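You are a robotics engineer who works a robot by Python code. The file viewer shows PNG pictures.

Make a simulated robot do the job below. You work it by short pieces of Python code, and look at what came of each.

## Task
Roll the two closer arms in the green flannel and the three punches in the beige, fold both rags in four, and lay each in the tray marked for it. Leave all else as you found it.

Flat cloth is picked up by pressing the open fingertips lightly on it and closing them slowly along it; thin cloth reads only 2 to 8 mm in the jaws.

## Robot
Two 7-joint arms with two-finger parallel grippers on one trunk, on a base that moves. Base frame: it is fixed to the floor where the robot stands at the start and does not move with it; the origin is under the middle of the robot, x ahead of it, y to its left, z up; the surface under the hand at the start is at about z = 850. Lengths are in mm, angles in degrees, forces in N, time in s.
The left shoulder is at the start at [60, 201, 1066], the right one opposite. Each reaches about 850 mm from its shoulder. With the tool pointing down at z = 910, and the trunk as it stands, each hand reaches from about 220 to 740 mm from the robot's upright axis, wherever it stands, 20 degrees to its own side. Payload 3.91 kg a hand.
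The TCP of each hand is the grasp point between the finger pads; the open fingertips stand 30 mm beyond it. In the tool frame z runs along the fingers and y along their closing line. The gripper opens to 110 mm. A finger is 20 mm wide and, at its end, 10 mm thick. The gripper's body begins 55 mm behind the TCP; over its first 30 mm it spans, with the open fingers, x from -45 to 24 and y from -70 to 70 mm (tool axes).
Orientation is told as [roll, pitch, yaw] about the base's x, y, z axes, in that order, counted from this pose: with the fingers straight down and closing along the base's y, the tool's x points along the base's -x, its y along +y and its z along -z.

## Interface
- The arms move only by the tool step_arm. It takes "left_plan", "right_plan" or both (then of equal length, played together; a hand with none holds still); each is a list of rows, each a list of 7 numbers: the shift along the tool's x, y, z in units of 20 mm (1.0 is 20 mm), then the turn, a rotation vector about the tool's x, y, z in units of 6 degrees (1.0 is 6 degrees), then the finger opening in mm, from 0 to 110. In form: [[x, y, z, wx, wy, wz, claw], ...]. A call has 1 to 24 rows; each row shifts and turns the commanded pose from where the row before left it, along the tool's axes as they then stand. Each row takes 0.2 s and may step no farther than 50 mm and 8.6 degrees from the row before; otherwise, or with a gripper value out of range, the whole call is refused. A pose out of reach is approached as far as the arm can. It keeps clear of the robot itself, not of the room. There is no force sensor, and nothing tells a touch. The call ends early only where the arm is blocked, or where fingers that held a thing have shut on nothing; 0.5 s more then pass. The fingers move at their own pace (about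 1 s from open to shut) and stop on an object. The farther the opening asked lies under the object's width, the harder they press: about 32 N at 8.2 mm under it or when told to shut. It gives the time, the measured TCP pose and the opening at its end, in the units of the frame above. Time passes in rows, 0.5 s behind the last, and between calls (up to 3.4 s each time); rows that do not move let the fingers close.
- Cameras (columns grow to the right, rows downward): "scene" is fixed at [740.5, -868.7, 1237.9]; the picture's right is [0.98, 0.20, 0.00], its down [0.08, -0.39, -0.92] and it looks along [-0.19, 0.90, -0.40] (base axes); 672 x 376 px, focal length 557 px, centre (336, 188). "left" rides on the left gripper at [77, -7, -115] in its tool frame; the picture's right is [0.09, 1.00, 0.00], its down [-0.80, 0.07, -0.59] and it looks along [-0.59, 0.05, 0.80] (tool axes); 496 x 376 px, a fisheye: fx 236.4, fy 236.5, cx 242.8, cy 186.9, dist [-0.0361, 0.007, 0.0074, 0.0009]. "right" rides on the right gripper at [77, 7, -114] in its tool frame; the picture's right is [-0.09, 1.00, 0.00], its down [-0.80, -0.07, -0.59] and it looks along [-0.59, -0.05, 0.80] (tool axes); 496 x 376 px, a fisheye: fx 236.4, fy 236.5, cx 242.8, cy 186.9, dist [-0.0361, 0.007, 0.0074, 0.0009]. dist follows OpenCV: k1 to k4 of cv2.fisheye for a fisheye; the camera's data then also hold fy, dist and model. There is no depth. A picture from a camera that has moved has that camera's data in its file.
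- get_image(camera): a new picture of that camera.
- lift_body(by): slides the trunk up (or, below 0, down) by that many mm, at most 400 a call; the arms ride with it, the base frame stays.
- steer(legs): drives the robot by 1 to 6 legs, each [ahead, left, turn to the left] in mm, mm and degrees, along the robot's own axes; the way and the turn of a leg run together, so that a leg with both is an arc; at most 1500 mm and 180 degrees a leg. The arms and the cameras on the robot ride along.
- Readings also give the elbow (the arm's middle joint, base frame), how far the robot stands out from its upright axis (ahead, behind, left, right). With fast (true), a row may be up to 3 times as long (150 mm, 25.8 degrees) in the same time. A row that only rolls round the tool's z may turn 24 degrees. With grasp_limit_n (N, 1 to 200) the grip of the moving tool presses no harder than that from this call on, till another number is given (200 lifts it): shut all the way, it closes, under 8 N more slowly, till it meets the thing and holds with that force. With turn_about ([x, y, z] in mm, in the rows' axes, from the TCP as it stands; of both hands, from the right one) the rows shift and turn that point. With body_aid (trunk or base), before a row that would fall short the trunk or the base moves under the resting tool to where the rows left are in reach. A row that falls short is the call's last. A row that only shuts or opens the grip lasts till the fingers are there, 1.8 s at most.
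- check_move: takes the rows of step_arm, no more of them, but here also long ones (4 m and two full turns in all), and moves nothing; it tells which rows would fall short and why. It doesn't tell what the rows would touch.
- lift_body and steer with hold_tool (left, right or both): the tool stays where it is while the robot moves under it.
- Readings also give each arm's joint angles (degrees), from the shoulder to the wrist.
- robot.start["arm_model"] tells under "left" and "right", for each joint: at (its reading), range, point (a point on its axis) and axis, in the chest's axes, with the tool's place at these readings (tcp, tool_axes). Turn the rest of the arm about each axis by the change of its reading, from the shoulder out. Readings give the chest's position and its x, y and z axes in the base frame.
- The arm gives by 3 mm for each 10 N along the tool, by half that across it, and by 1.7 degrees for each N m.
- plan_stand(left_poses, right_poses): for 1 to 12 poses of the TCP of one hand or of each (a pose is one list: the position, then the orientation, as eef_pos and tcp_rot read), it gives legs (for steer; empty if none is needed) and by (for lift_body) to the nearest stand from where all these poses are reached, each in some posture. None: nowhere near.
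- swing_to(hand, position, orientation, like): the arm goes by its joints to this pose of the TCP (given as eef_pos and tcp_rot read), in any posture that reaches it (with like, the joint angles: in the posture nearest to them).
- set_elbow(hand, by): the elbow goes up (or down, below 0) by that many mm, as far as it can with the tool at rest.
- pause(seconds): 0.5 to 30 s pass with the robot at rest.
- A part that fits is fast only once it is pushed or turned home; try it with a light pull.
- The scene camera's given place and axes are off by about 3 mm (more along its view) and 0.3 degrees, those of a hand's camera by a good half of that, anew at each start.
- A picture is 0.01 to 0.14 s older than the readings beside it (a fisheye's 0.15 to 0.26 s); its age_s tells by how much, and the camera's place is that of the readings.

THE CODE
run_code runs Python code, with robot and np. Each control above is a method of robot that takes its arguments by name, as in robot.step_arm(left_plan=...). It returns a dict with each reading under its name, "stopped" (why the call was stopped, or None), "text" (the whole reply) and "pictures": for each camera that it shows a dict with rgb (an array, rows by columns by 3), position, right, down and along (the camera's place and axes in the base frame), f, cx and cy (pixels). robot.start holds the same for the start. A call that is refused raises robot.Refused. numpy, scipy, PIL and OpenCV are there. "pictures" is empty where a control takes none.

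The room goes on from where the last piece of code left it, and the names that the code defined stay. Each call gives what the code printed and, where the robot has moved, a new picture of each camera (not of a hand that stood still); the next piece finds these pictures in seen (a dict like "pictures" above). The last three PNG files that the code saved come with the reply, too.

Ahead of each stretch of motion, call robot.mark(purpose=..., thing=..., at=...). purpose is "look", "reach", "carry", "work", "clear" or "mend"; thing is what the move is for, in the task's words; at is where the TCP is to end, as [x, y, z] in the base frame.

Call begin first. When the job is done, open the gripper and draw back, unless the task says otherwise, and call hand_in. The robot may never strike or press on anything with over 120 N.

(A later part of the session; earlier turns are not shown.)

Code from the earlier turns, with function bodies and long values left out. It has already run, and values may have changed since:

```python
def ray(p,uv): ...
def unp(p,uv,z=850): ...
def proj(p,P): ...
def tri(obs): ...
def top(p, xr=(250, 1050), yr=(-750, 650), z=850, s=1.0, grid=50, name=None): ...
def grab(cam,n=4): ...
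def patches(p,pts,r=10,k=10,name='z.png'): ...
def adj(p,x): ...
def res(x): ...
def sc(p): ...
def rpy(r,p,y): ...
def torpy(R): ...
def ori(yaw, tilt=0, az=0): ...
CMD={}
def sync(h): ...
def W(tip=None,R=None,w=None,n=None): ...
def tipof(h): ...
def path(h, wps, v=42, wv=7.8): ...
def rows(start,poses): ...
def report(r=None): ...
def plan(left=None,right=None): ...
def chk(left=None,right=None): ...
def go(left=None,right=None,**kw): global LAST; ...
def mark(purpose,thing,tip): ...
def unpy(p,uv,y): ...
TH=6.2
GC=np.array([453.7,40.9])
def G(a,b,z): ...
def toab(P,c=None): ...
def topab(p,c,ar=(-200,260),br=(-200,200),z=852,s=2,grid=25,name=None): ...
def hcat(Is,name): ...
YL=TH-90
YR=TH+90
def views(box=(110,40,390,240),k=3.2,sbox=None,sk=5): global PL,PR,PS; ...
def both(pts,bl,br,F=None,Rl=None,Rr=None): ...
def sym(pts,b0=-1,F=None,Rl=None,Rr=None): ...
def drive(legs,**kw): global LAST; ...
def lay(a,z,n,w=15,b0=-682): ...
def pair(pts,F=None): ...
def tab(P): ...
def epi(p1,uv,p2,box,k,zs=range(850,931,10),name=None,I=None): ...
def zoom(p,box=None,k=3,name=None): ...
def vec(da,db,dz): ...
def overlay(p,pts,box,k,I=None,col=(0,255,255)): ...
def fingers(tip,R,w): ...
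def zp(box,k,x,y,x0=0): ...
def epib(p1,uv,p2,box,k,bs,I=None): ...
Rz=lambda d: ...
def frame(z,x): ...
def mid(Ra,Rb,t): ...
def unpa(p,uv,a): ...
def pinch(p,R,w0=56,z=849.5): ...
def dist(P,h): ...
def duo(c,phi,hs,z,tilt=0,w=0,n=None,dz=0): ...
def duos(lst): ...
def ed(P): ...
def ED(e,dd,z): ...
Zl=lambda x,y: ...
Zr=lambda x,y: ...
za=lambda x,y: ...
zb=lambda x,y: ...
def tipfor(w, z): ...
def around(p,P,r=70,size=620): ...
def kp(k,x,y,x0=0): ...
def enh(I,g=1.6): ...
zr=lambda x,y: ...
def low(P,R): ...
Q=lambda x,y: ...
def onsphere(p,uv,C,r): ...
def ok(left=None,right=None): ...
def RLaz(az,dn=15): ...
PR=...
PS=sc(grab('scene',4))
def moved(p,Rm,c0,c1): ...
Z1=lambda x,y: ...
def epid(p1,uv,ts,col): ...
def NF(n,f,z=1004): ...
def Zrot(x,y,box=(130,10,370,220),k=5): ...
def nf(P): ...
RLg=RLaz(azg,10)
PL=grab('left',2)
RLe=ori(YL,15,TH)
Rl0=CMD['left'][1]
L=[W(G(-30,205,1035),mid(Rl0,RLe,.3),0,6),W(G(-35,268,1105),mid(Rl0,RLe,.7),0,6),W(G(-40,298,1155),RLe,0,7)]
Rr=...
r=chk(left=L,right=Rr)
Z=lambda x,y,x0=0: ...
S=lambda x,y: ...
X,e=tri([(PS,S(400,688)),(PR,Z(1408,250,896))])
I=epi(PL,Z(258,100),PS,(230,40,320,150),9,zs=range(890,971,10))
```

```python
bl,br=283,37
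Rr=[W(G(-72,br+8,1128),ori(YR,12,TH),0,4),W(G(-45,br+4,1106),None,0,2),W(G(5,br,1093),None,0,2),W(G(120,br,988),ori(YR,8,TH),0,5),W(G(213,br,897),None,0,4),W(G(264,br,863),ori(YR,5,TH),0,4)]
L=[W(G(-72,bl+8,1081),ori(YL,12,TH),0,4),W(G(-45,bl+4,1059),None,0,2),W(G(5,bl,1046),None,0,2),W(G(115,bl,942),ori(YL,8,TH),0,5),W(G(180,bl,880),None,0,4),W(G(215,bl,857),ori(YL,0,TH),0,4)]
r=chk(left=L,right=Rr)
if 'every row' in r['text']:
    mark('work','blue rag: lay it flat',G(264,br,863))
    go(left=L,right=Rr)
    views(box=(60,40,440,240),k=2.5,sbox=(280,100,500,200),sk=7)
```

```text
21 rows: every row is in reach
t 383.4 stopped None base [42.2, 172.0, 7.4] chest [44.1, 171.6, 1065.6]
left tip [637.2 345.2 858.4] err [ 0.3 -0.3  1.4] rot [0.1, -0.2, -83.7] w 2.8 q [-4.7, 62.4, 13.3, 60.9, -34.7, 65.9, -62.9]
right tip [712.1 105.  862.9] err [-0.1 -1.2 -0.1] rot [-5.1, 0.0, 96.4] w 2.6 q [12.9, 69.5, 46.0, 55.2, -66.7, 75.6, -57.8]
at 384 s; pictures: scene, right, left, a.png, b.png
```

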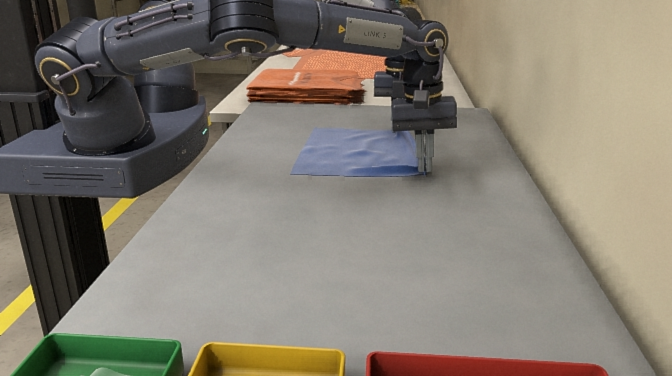

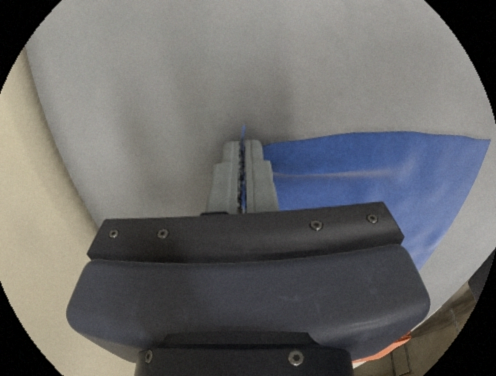

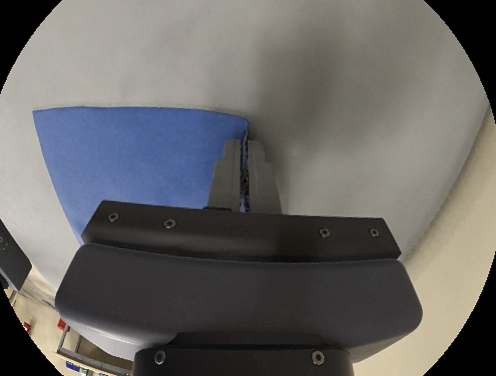

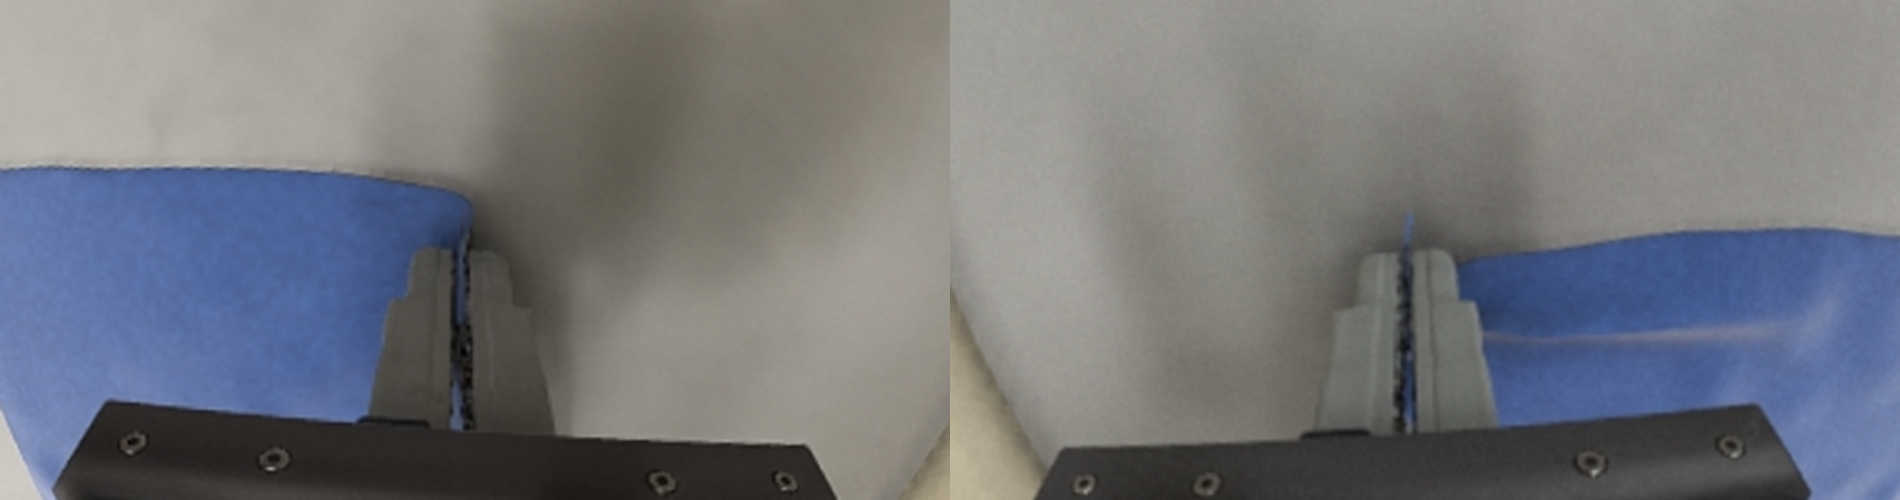

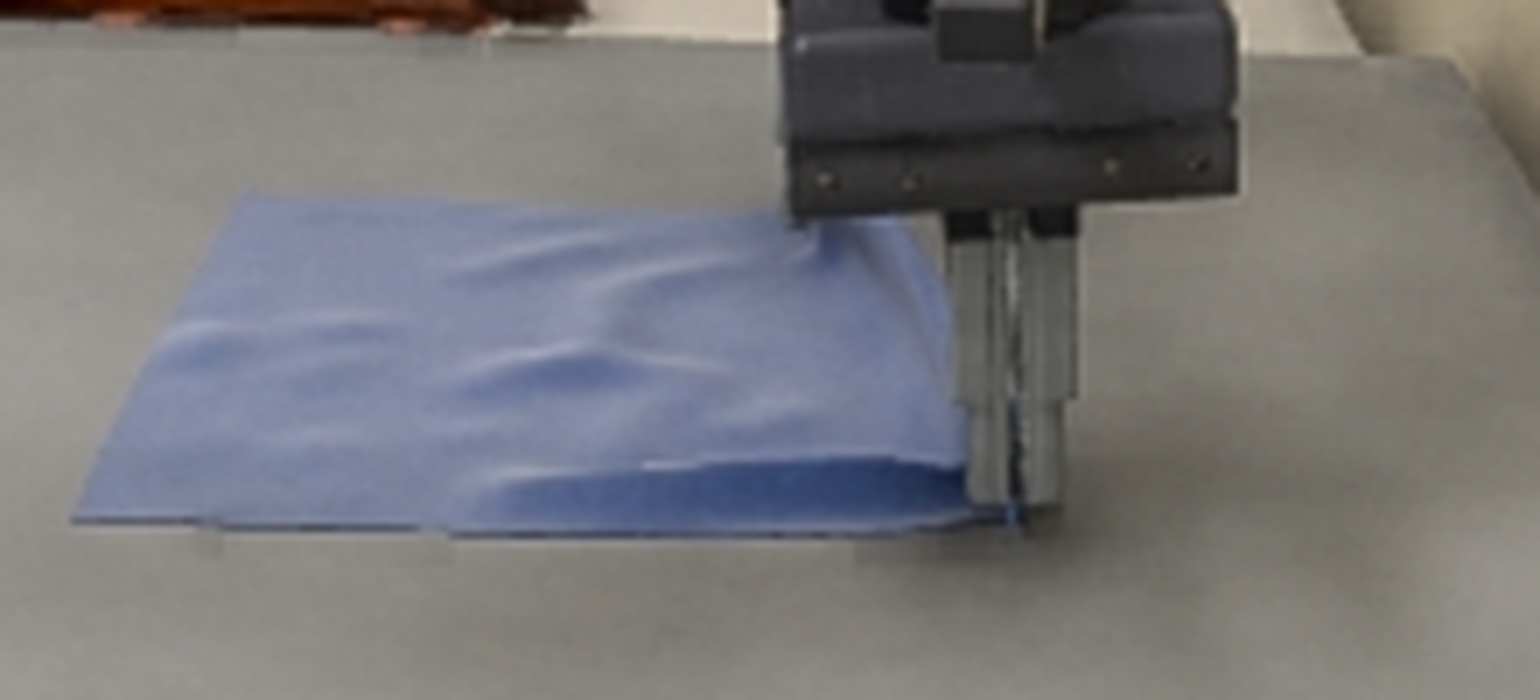

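```python
L=[W(G(240,bl,860),None,50,5),W(G(246,bl,866),None,60,2)]
Rr=[W(G(280,br,865),ori(YR,8,TH),32,5),W(G(284,br,870),None,40,2)]
mark('clear','blue rag corners',G(284,br,870))
go(left=L,right=Rr)
views(box=(110,40,390,240),k=3.2,sbox=(280,100,500,200),sk=7)
```

```text
t 386.0 stopped None base [42.2, 172.0, 7.4] chest [44.7, 171.7, 1065.5]
left tip [668.1 348.7 866.1] err [ 0.4 -0.2  0.1] rot [0.1, -0.1, -83.8] w 60.1 q [-5.5, 67.1, 13.6, 49.2, -34.0, 71.7, -66.8]
right tip [732.6 107.6 870. ] err [ 0.6 -0.7  0. ] rot [-8.2, -0.1, 96.4] w 40.1 q [11.7, 69.9, 45.6, 52.3, -67.5, 73.8, -59.0]
at 386 s; pictures: scene, right, left, a.png, b.png
```

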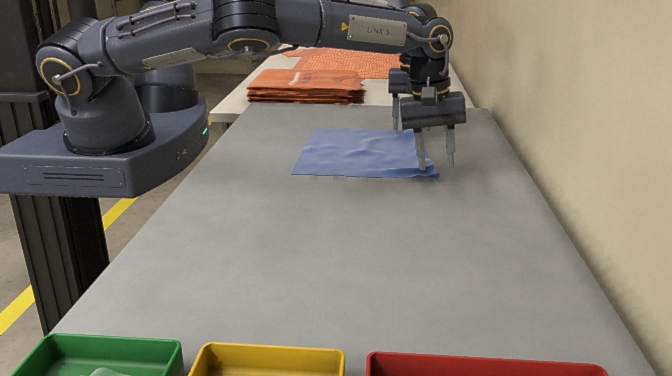

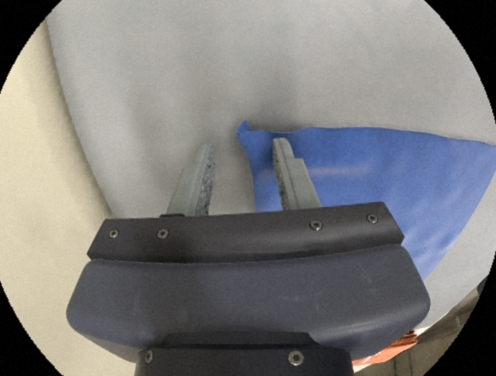

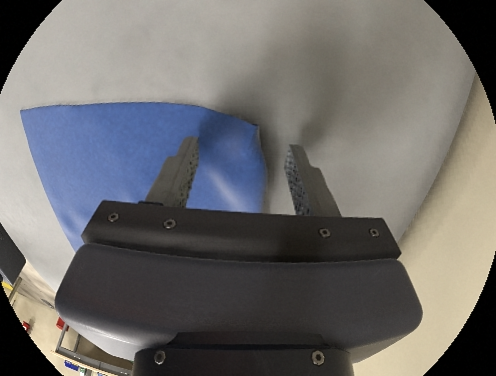

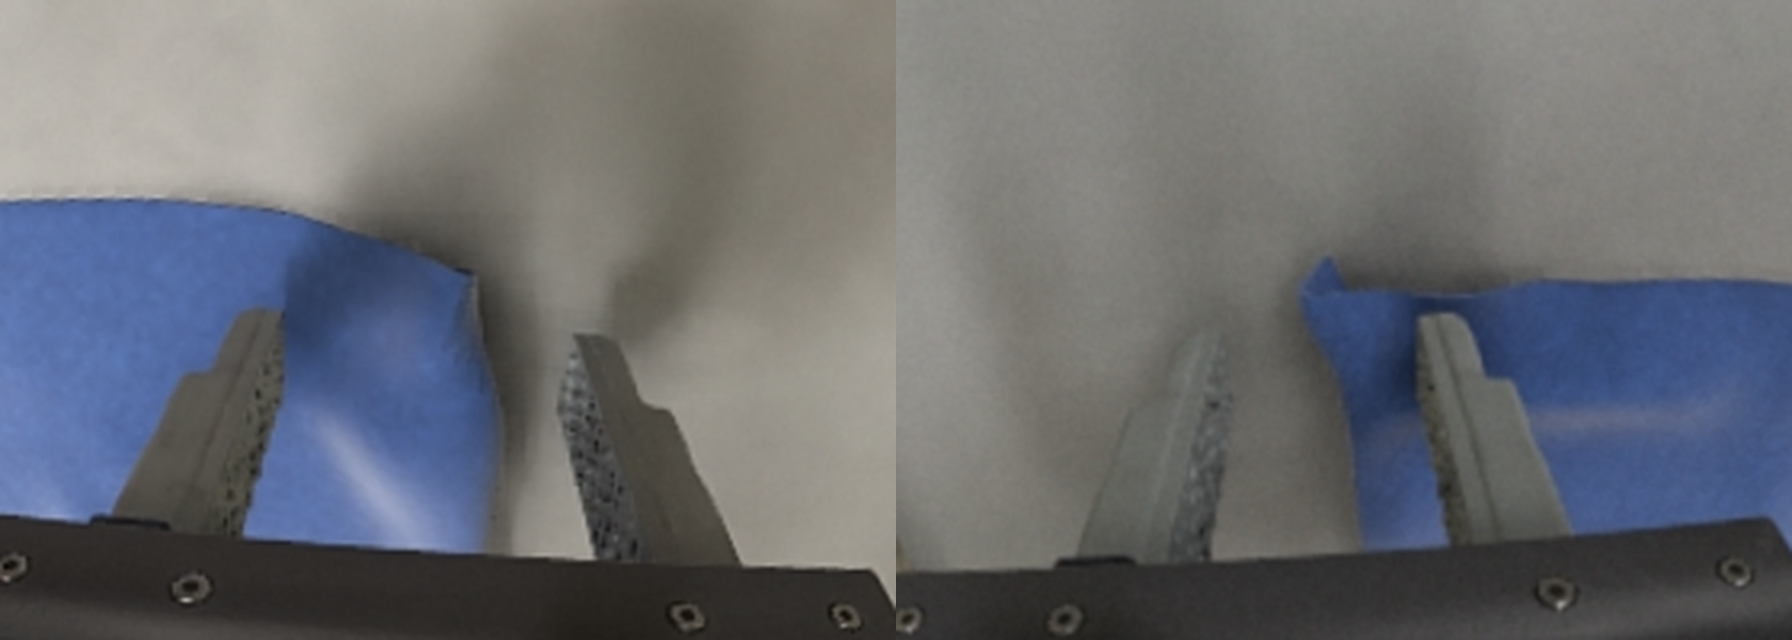

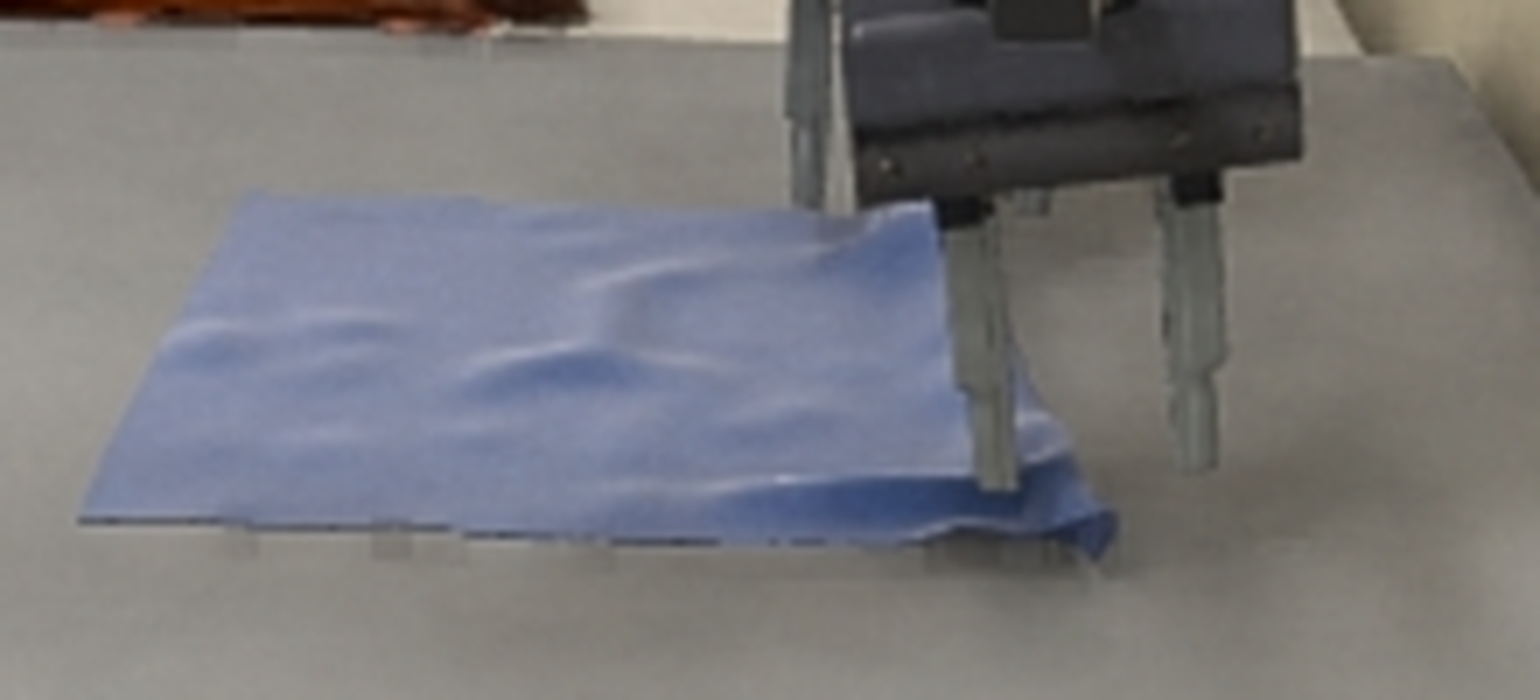

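```python
PL=grab('left',6);PR=grab('right',6);PS=sc(grab('scene',6))
S=lambda x,y:zp((280,100),7,x,y); Z=lambda x,y,x0=0:zp((110,40),3.2,x,y,x0)
NLc=unp(PL,(20.5,110),852); NRc=unp(PS,S(78,521),852)
print('NL',tab(NLc),tab(unp(PS,S(248,194),852)),'NR',tab(NRc),np.linalg.norm(NLc-NRc))
X,e=tri([(PL,Z(472,272)),(PS,S(932,203))]); print('fold left',tab(X),e,np.linalg.norm(X-NLc))
X,e=tri([(PR,Z(1330,257,896)),(PS,S(1097,562))]); print('tip right',tab(X),e,np.linalg.norm(X-NRc))
X,e=tri([(PR,Z(1301,293,896)),(PS,S(1116,514))]); print('bend right',tab(X),e,np.linalg.norm(X-NRc))
hcat([zoom(PL,(185,90,295,215),8),zoom(PR,(215,105,315,215),9)],'a.png')
hcat([topab(PL,GC,(-30,320),(0,350),z=852,s=2.5),topab(PR,GC,(-30,320),(0,350),z=852,s=2.5)],'b.png')
```

```text
NL [ 26.6 316.  852. ] [ 23.5 311.3 852. ] NR [ 16.5  15.5 852. ] 300.68342975650773
fold left [252.2 301.9 859.7] [array([-2.9, -0.4]), array([ 0.9, -0.1])] 226.16407247323878
tip right [284.7  19.8 850.2] [array([-0.1, -0. ]), array([-0., -0.])] 268.25553139251355
bend right [289.3  23.5 862.4] [array([ 0.5, -0.1]), array([ 0.2, -0. ])] 273.17143627412634
at 386 s; pictures: a.png, b.png
```

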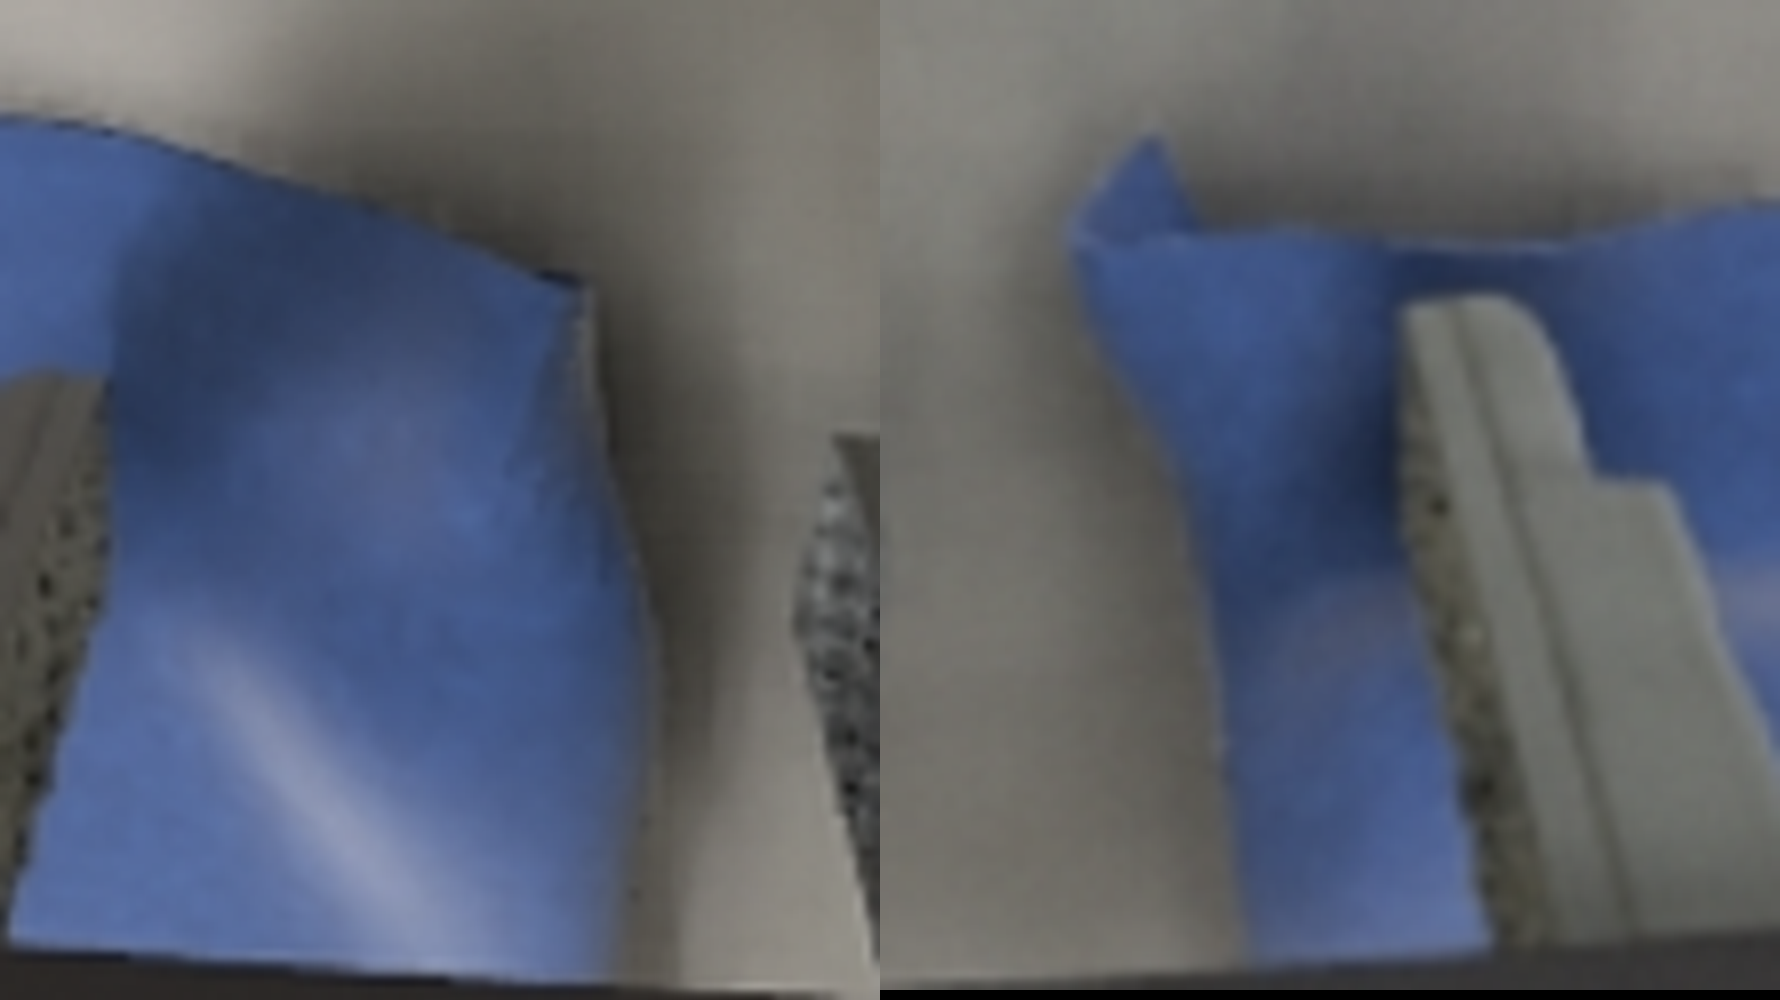

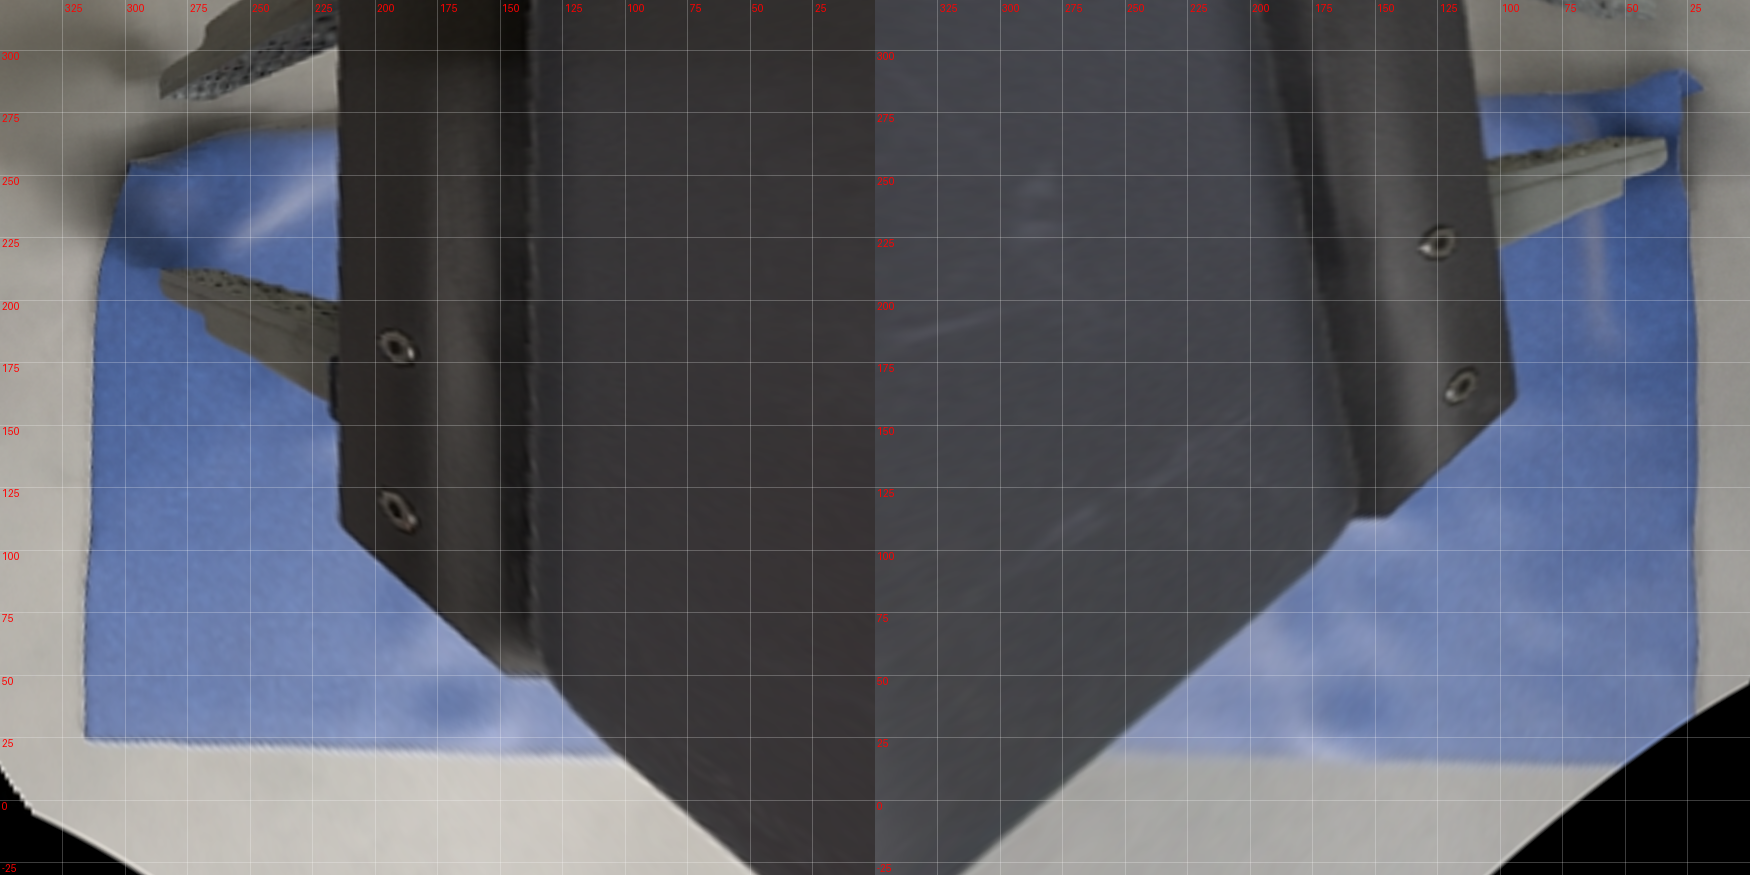

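```python
pl=(172.5,298); pr=(163.5,36)
def pinch2(p,R,via,w0=56,z=849.5):
    return [W(via,None,w0,2),W(G(p[0]+12,p[1],884),R,w0,3),W(G(*p,862),R,w0,2),W(G(*p,z),R,w0,2),W(None,None,w0,1),W(None,None,0,11),W(None,None,0,2)]
L=pinch2(pl,ori(YL-2),G(240,285,892)); Rr=pinch2(pr,ori(YR-2),G(270,37,894))
r=chk(left=L,right=Rr)
if 'every row' in r['text']:
    mark('reach','blue rag: middle of its side edges',G(*pr,850))
    go(left=L,right=Rr)
    views(box=(60,40,440,240),k=2.5,sbox=(280,100,500,200),sk=7)
```

```text
23 rows: every row is in reach
t 396.8 stopped None base [42.2, 172.0, 7.4] chest [43.4, 171.6, 1065.1]
left tip [593.5 355.7 852.1] err [ 0.5 -0.1  2.6] rot [0.2, -0.1, -86.0] w 3.9 q [-2.9, 56.0, 12.5, 74.8, -35.7, 58.9, -61.8]
right tip [612.7  94.8 851.7] err [0.3 0.5 2.2] rot [-0.2, -0.2, 94.3] w 4.6 q [20.3, 61.2, 46.8, 80.3, -64.9, 71.9, -43.6]
at 397 s; pictures: scene, right, left, a.png, b.png
```

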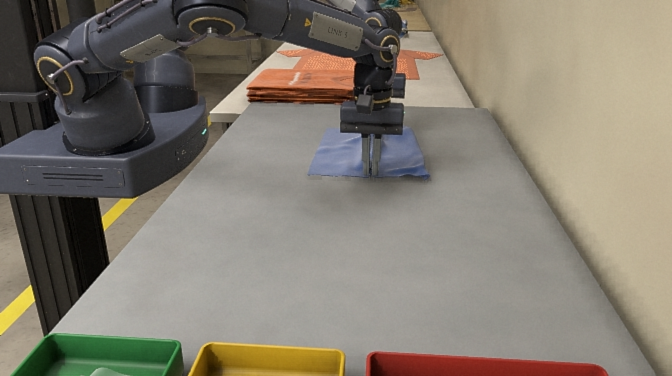

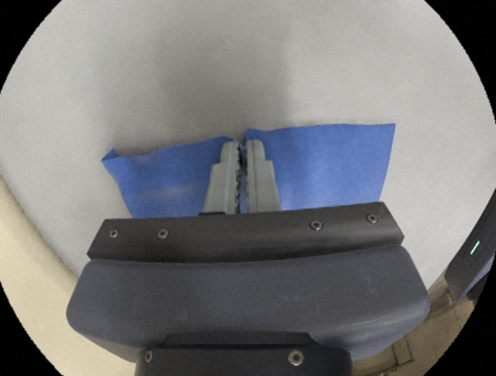

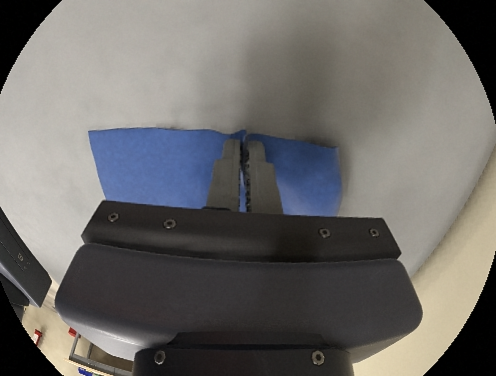

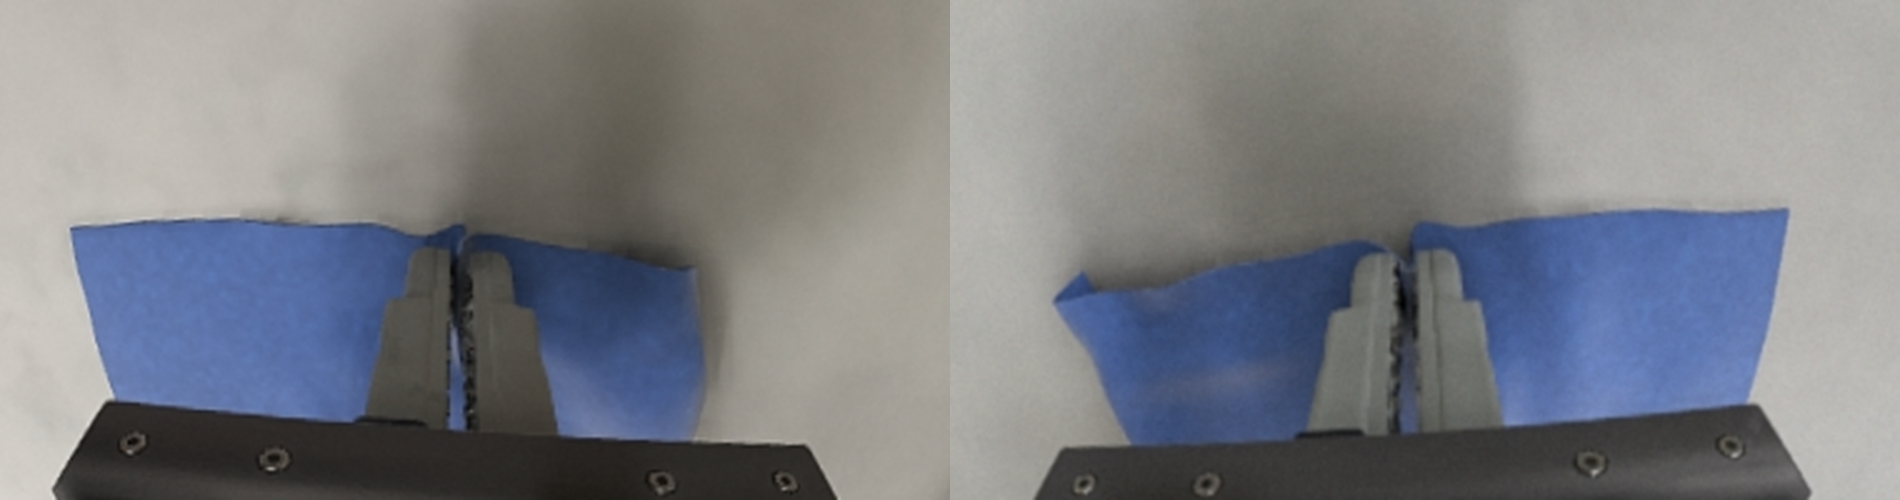

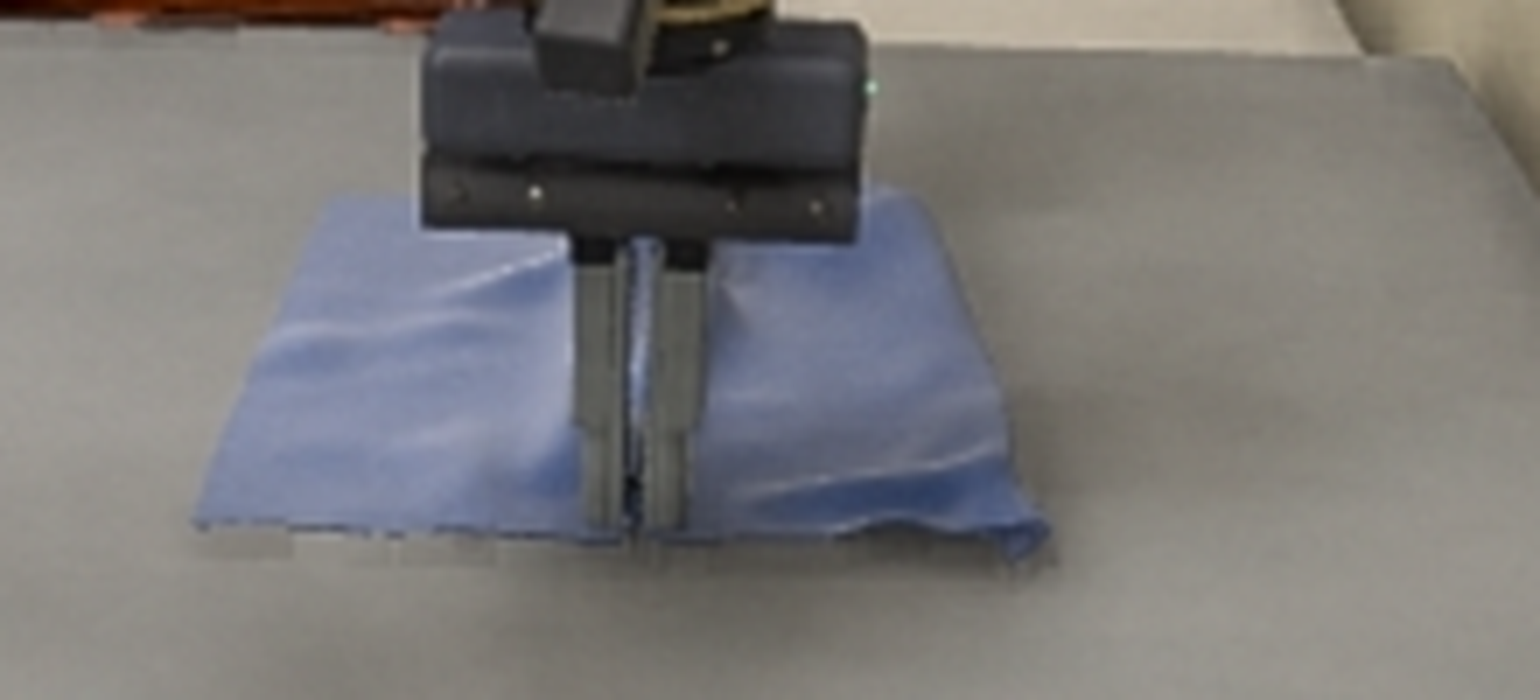

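```python
c0=(np.array(pl)+np.array(pr))/2; hs=131
P1=duos([(c0,-2,hs,862,0,0,3),(c0+(-20,0),-2,hs+1,905,0,0,3),(c0+(-70,0),-2,hs+2,965,0,0,4),(c0+(-95,0),-2,hs+2,1025,0,0,4)])
r=chk(**P1)
if 'every row' in r['text']:
    mark('work','blue rag: first fold, lift by the fold line',G(*(c0+(-95,0)),1025))
    go(**P1)
    views(box=(150,60,350,220),k=4.5,sbox=(270,30,400,170),sk=7)
```

```text
14 rows: every row is in reach
t 400.1 stopped None base [42.2, 172.0, 7.4] chest [43.6, 171.5, 1065.3]
left tip [ 498.9  347.4 1025.4] err [ 0.4 -0.   0.4] rot [0.0, -0.1, -86.0] w 2.5 q [-7.0, 29.5, 17.8, 88.6, -28.2, 73.6, -59.6]
right tip [ 517.8   82.  1024.9] err [-0.2 -0.2 -0.1] rot [-0.2, 0.2, 94.4] w 2.5 q [24.3, 36.4, 60.2, 93.3, -48.2, 84.2, -40.8]
at 400 s; pictures: scene, right, left, a.png, b.png
```

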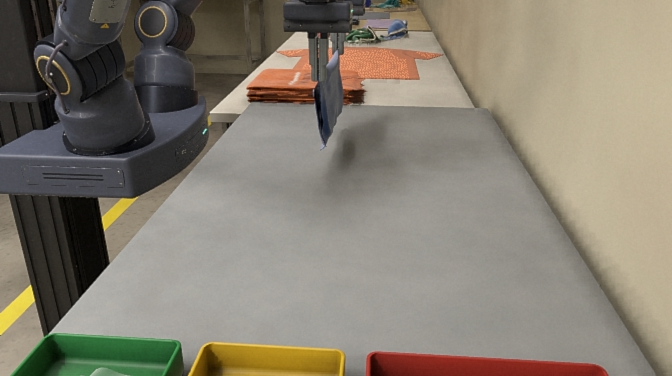

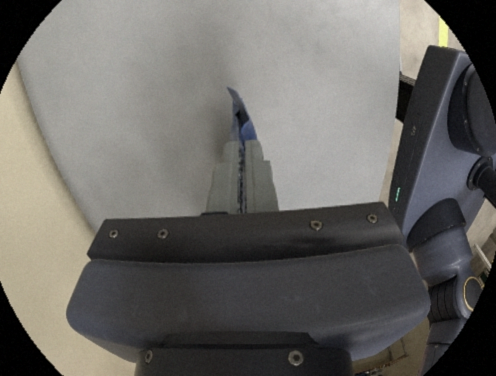

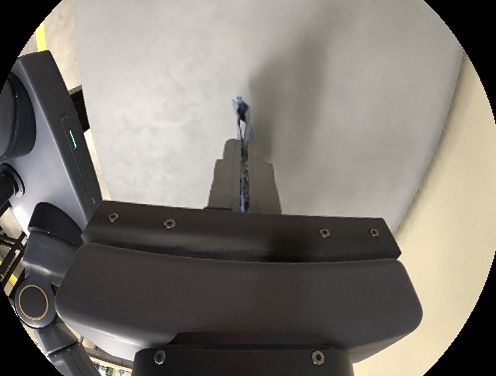

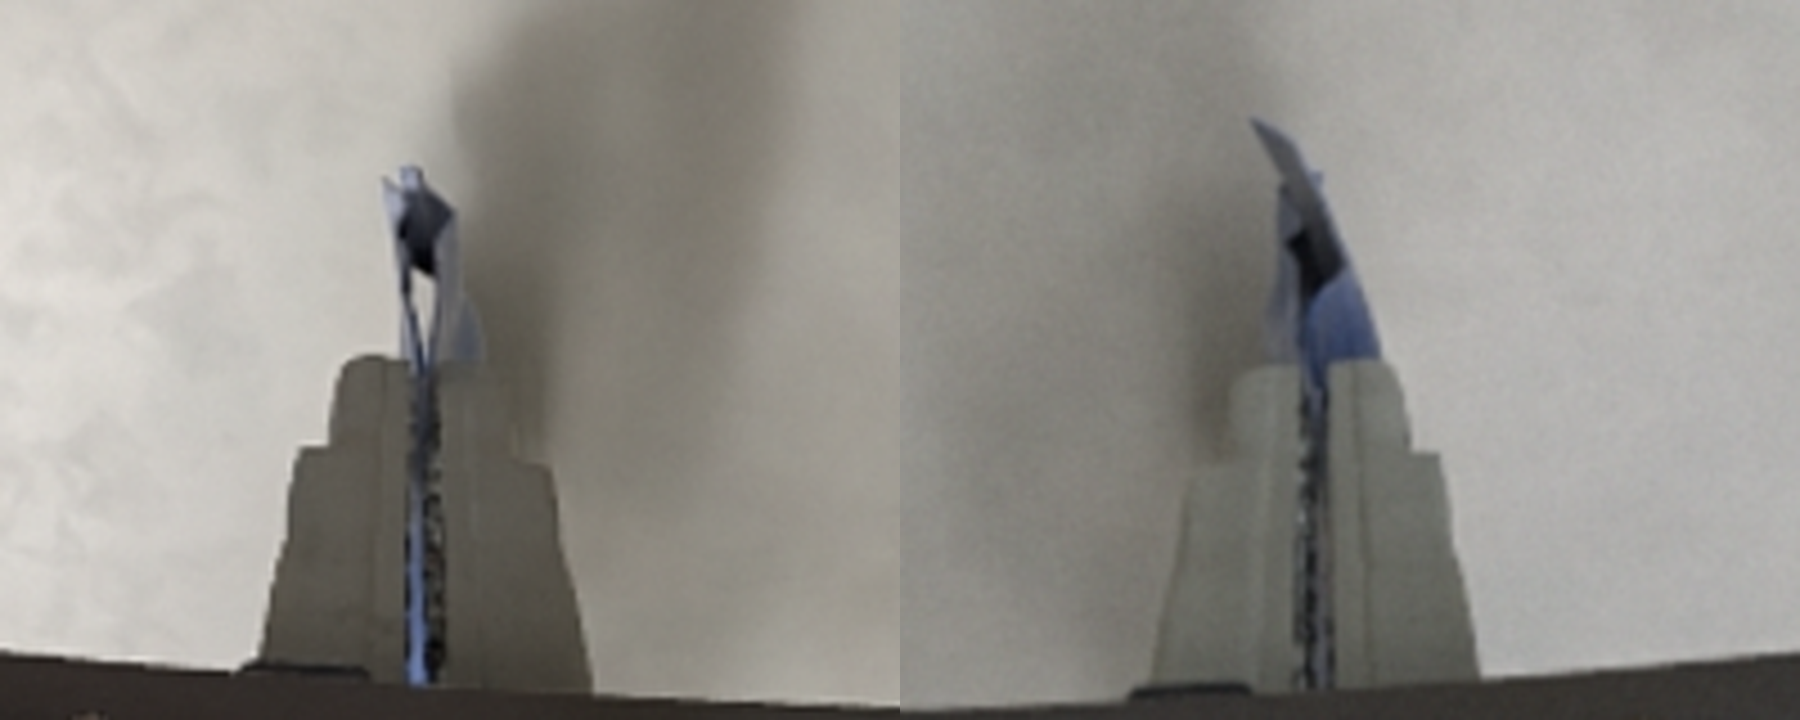

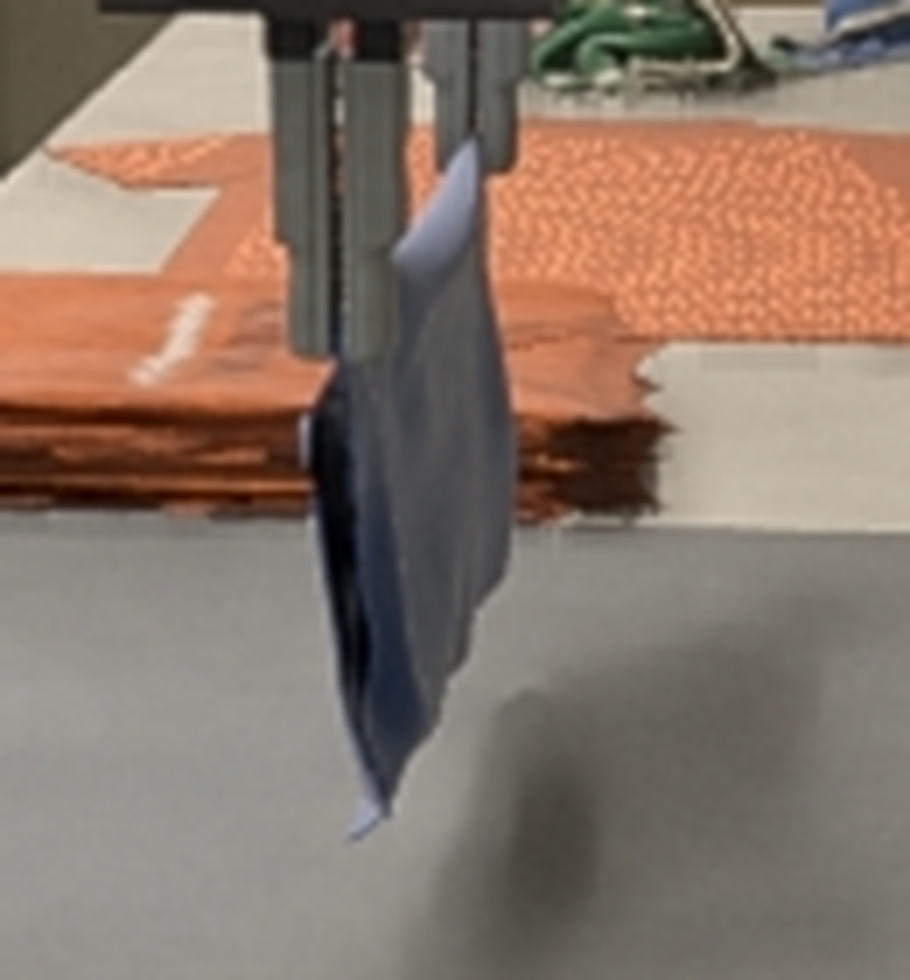

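```python
phi=-58; d=np.array([np.cos(np.radians(phi)),np.sin(np.radians(phi))]); e_=np.array([np.sin(np.radians(phi)),-np.cos(np.radians(phi))])
C0=np.array([-12,315.]); C1=C0+195*d; hs=134
P1=duos([((45,225),-24,hs,1028,-2,0,4),((0,290),-48,hs,1020,-5,0,4),(C0-8*d,phi,hs,1006,-7,0,3)])
P2=duos([(C0+12*d,phi,hs,987,-8,0,2),(C0+65*d,phi,hs,962,-11,0,3),(C1-55*d,phi,hs,897,-18,0,4),(C1,phi,hs,861,-24,0,4)])
r=chk(left=P1['left']+P2['left'],right=P1['right']+P2['right'])
if 'every row' in r['text']:
    go(**P1)
    views(box=(150,60,350,220),k=4.5,sbox=(220,30,400,170),sk=7)
```

```text
24 rows: every row is in reach
t 403.5 stopped None base [42.2, 172.0, 7.4] chest [43.1, 172.3, 1065.1]
left tip [ 508.   442.7 1006.2] err [-0.1  0.8  0.2] rot [-6.9, 0.0, -141.8] w 2.5 q [6.4, 32.6, 23.9, 84.0, -37.2, 80.0, -121.8]
right tip [ 297.4  276.3 1004.9] err [-0.1  0.2 -1.1] rot [7.0, 0.1, 38.3] w 2.5 q [-13.9, 36.6, 51.8, 109.9, -34.2, 66.1, 52.6]
at 404 s; pictures: scene, right, left, a.png, b.png
```

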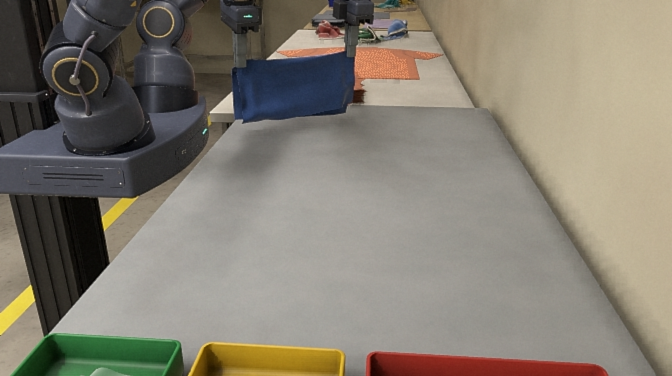

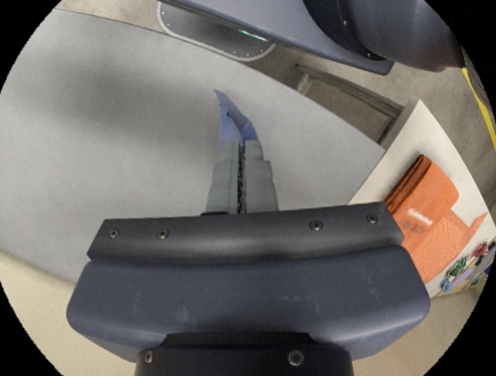

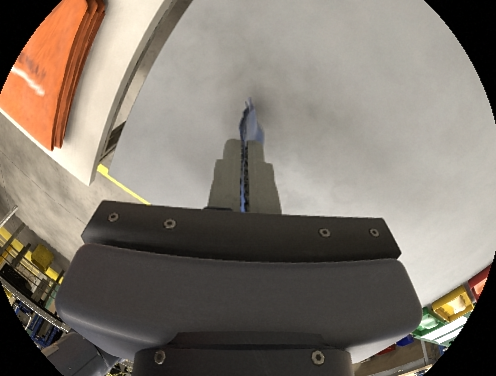

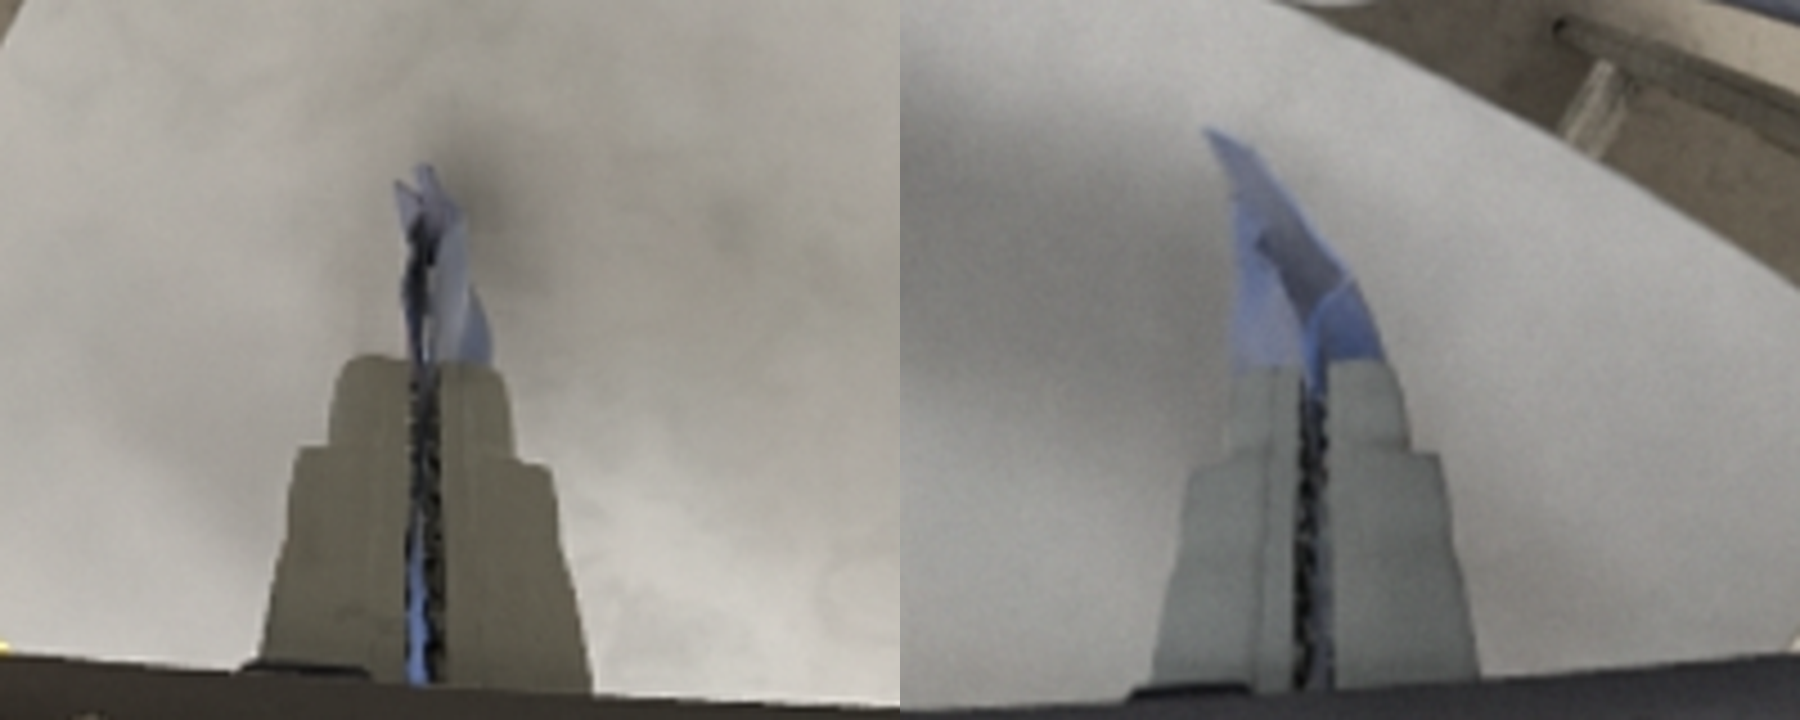

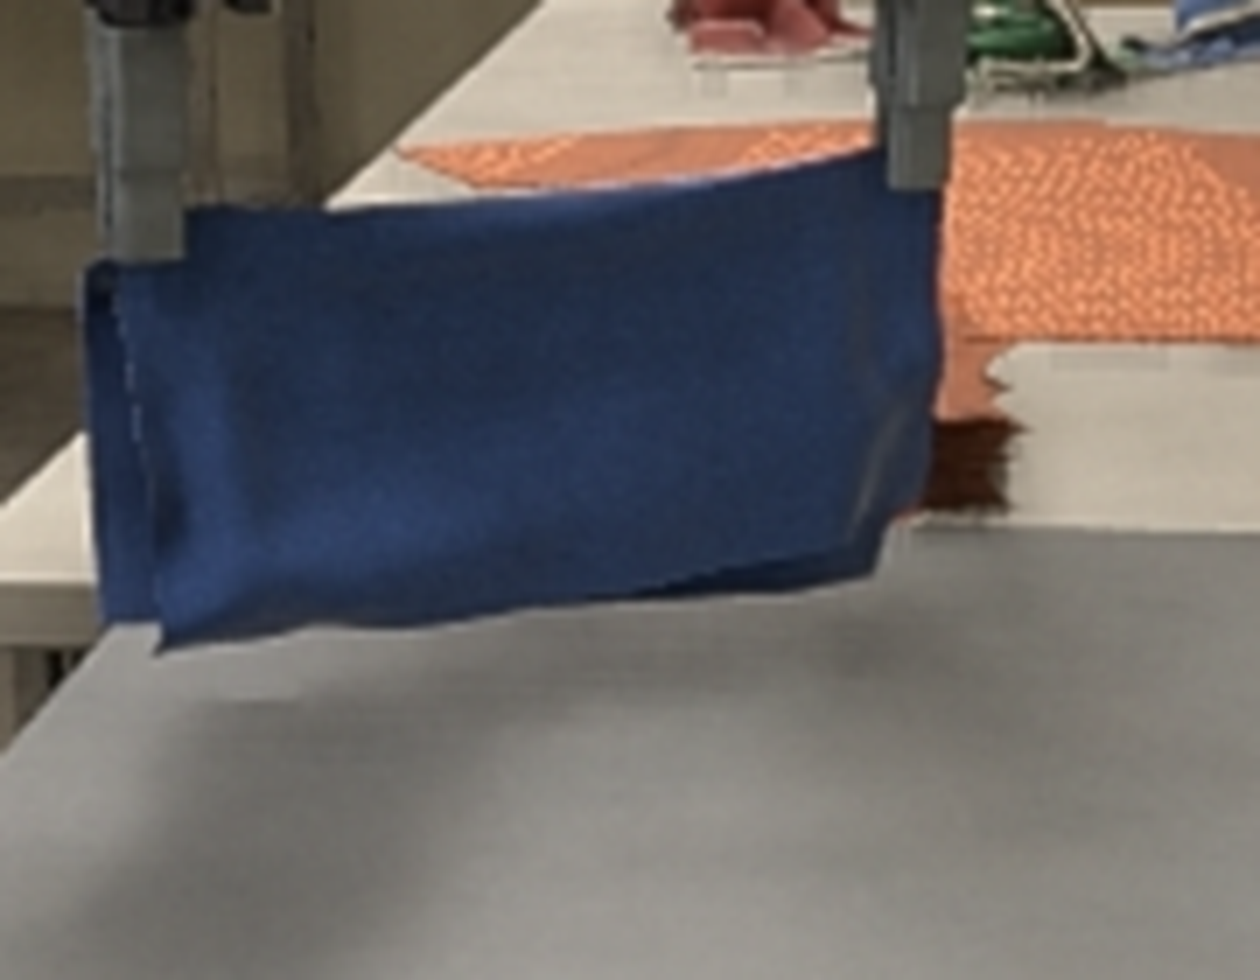

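```python
mark('work','blue rag: lay it down doubled',G(*C1,861))
go(**P2)
views(box=(60,40,440,240),k=2.5,sbox=(240,90,440,190),sk=7)
```

```text
t 407.7 stopped None base [42.2, 172.0, 7.4] chest [43.9, 170.9, 1065.2]
left tip [633.9 281.8 862.1] err [ 0.2 -0.6  1.1] rot [-24.2, 0.0, -141.7] w 2.6 q [-19.6, 87.2, 14.7, 20.3, -45.9, 103.2, -120.8]
right tip [423.1 116.7 860.4] err [ 0.   0.1 -0.6] rot [23.5, -0.1, 38.1] w 2.5 q [32.3, 46.6, 46.9, 113.4, -39.9, 51.5, 9.6]
at 408 s; pictures: scene, right, left, a.png, b.png
```

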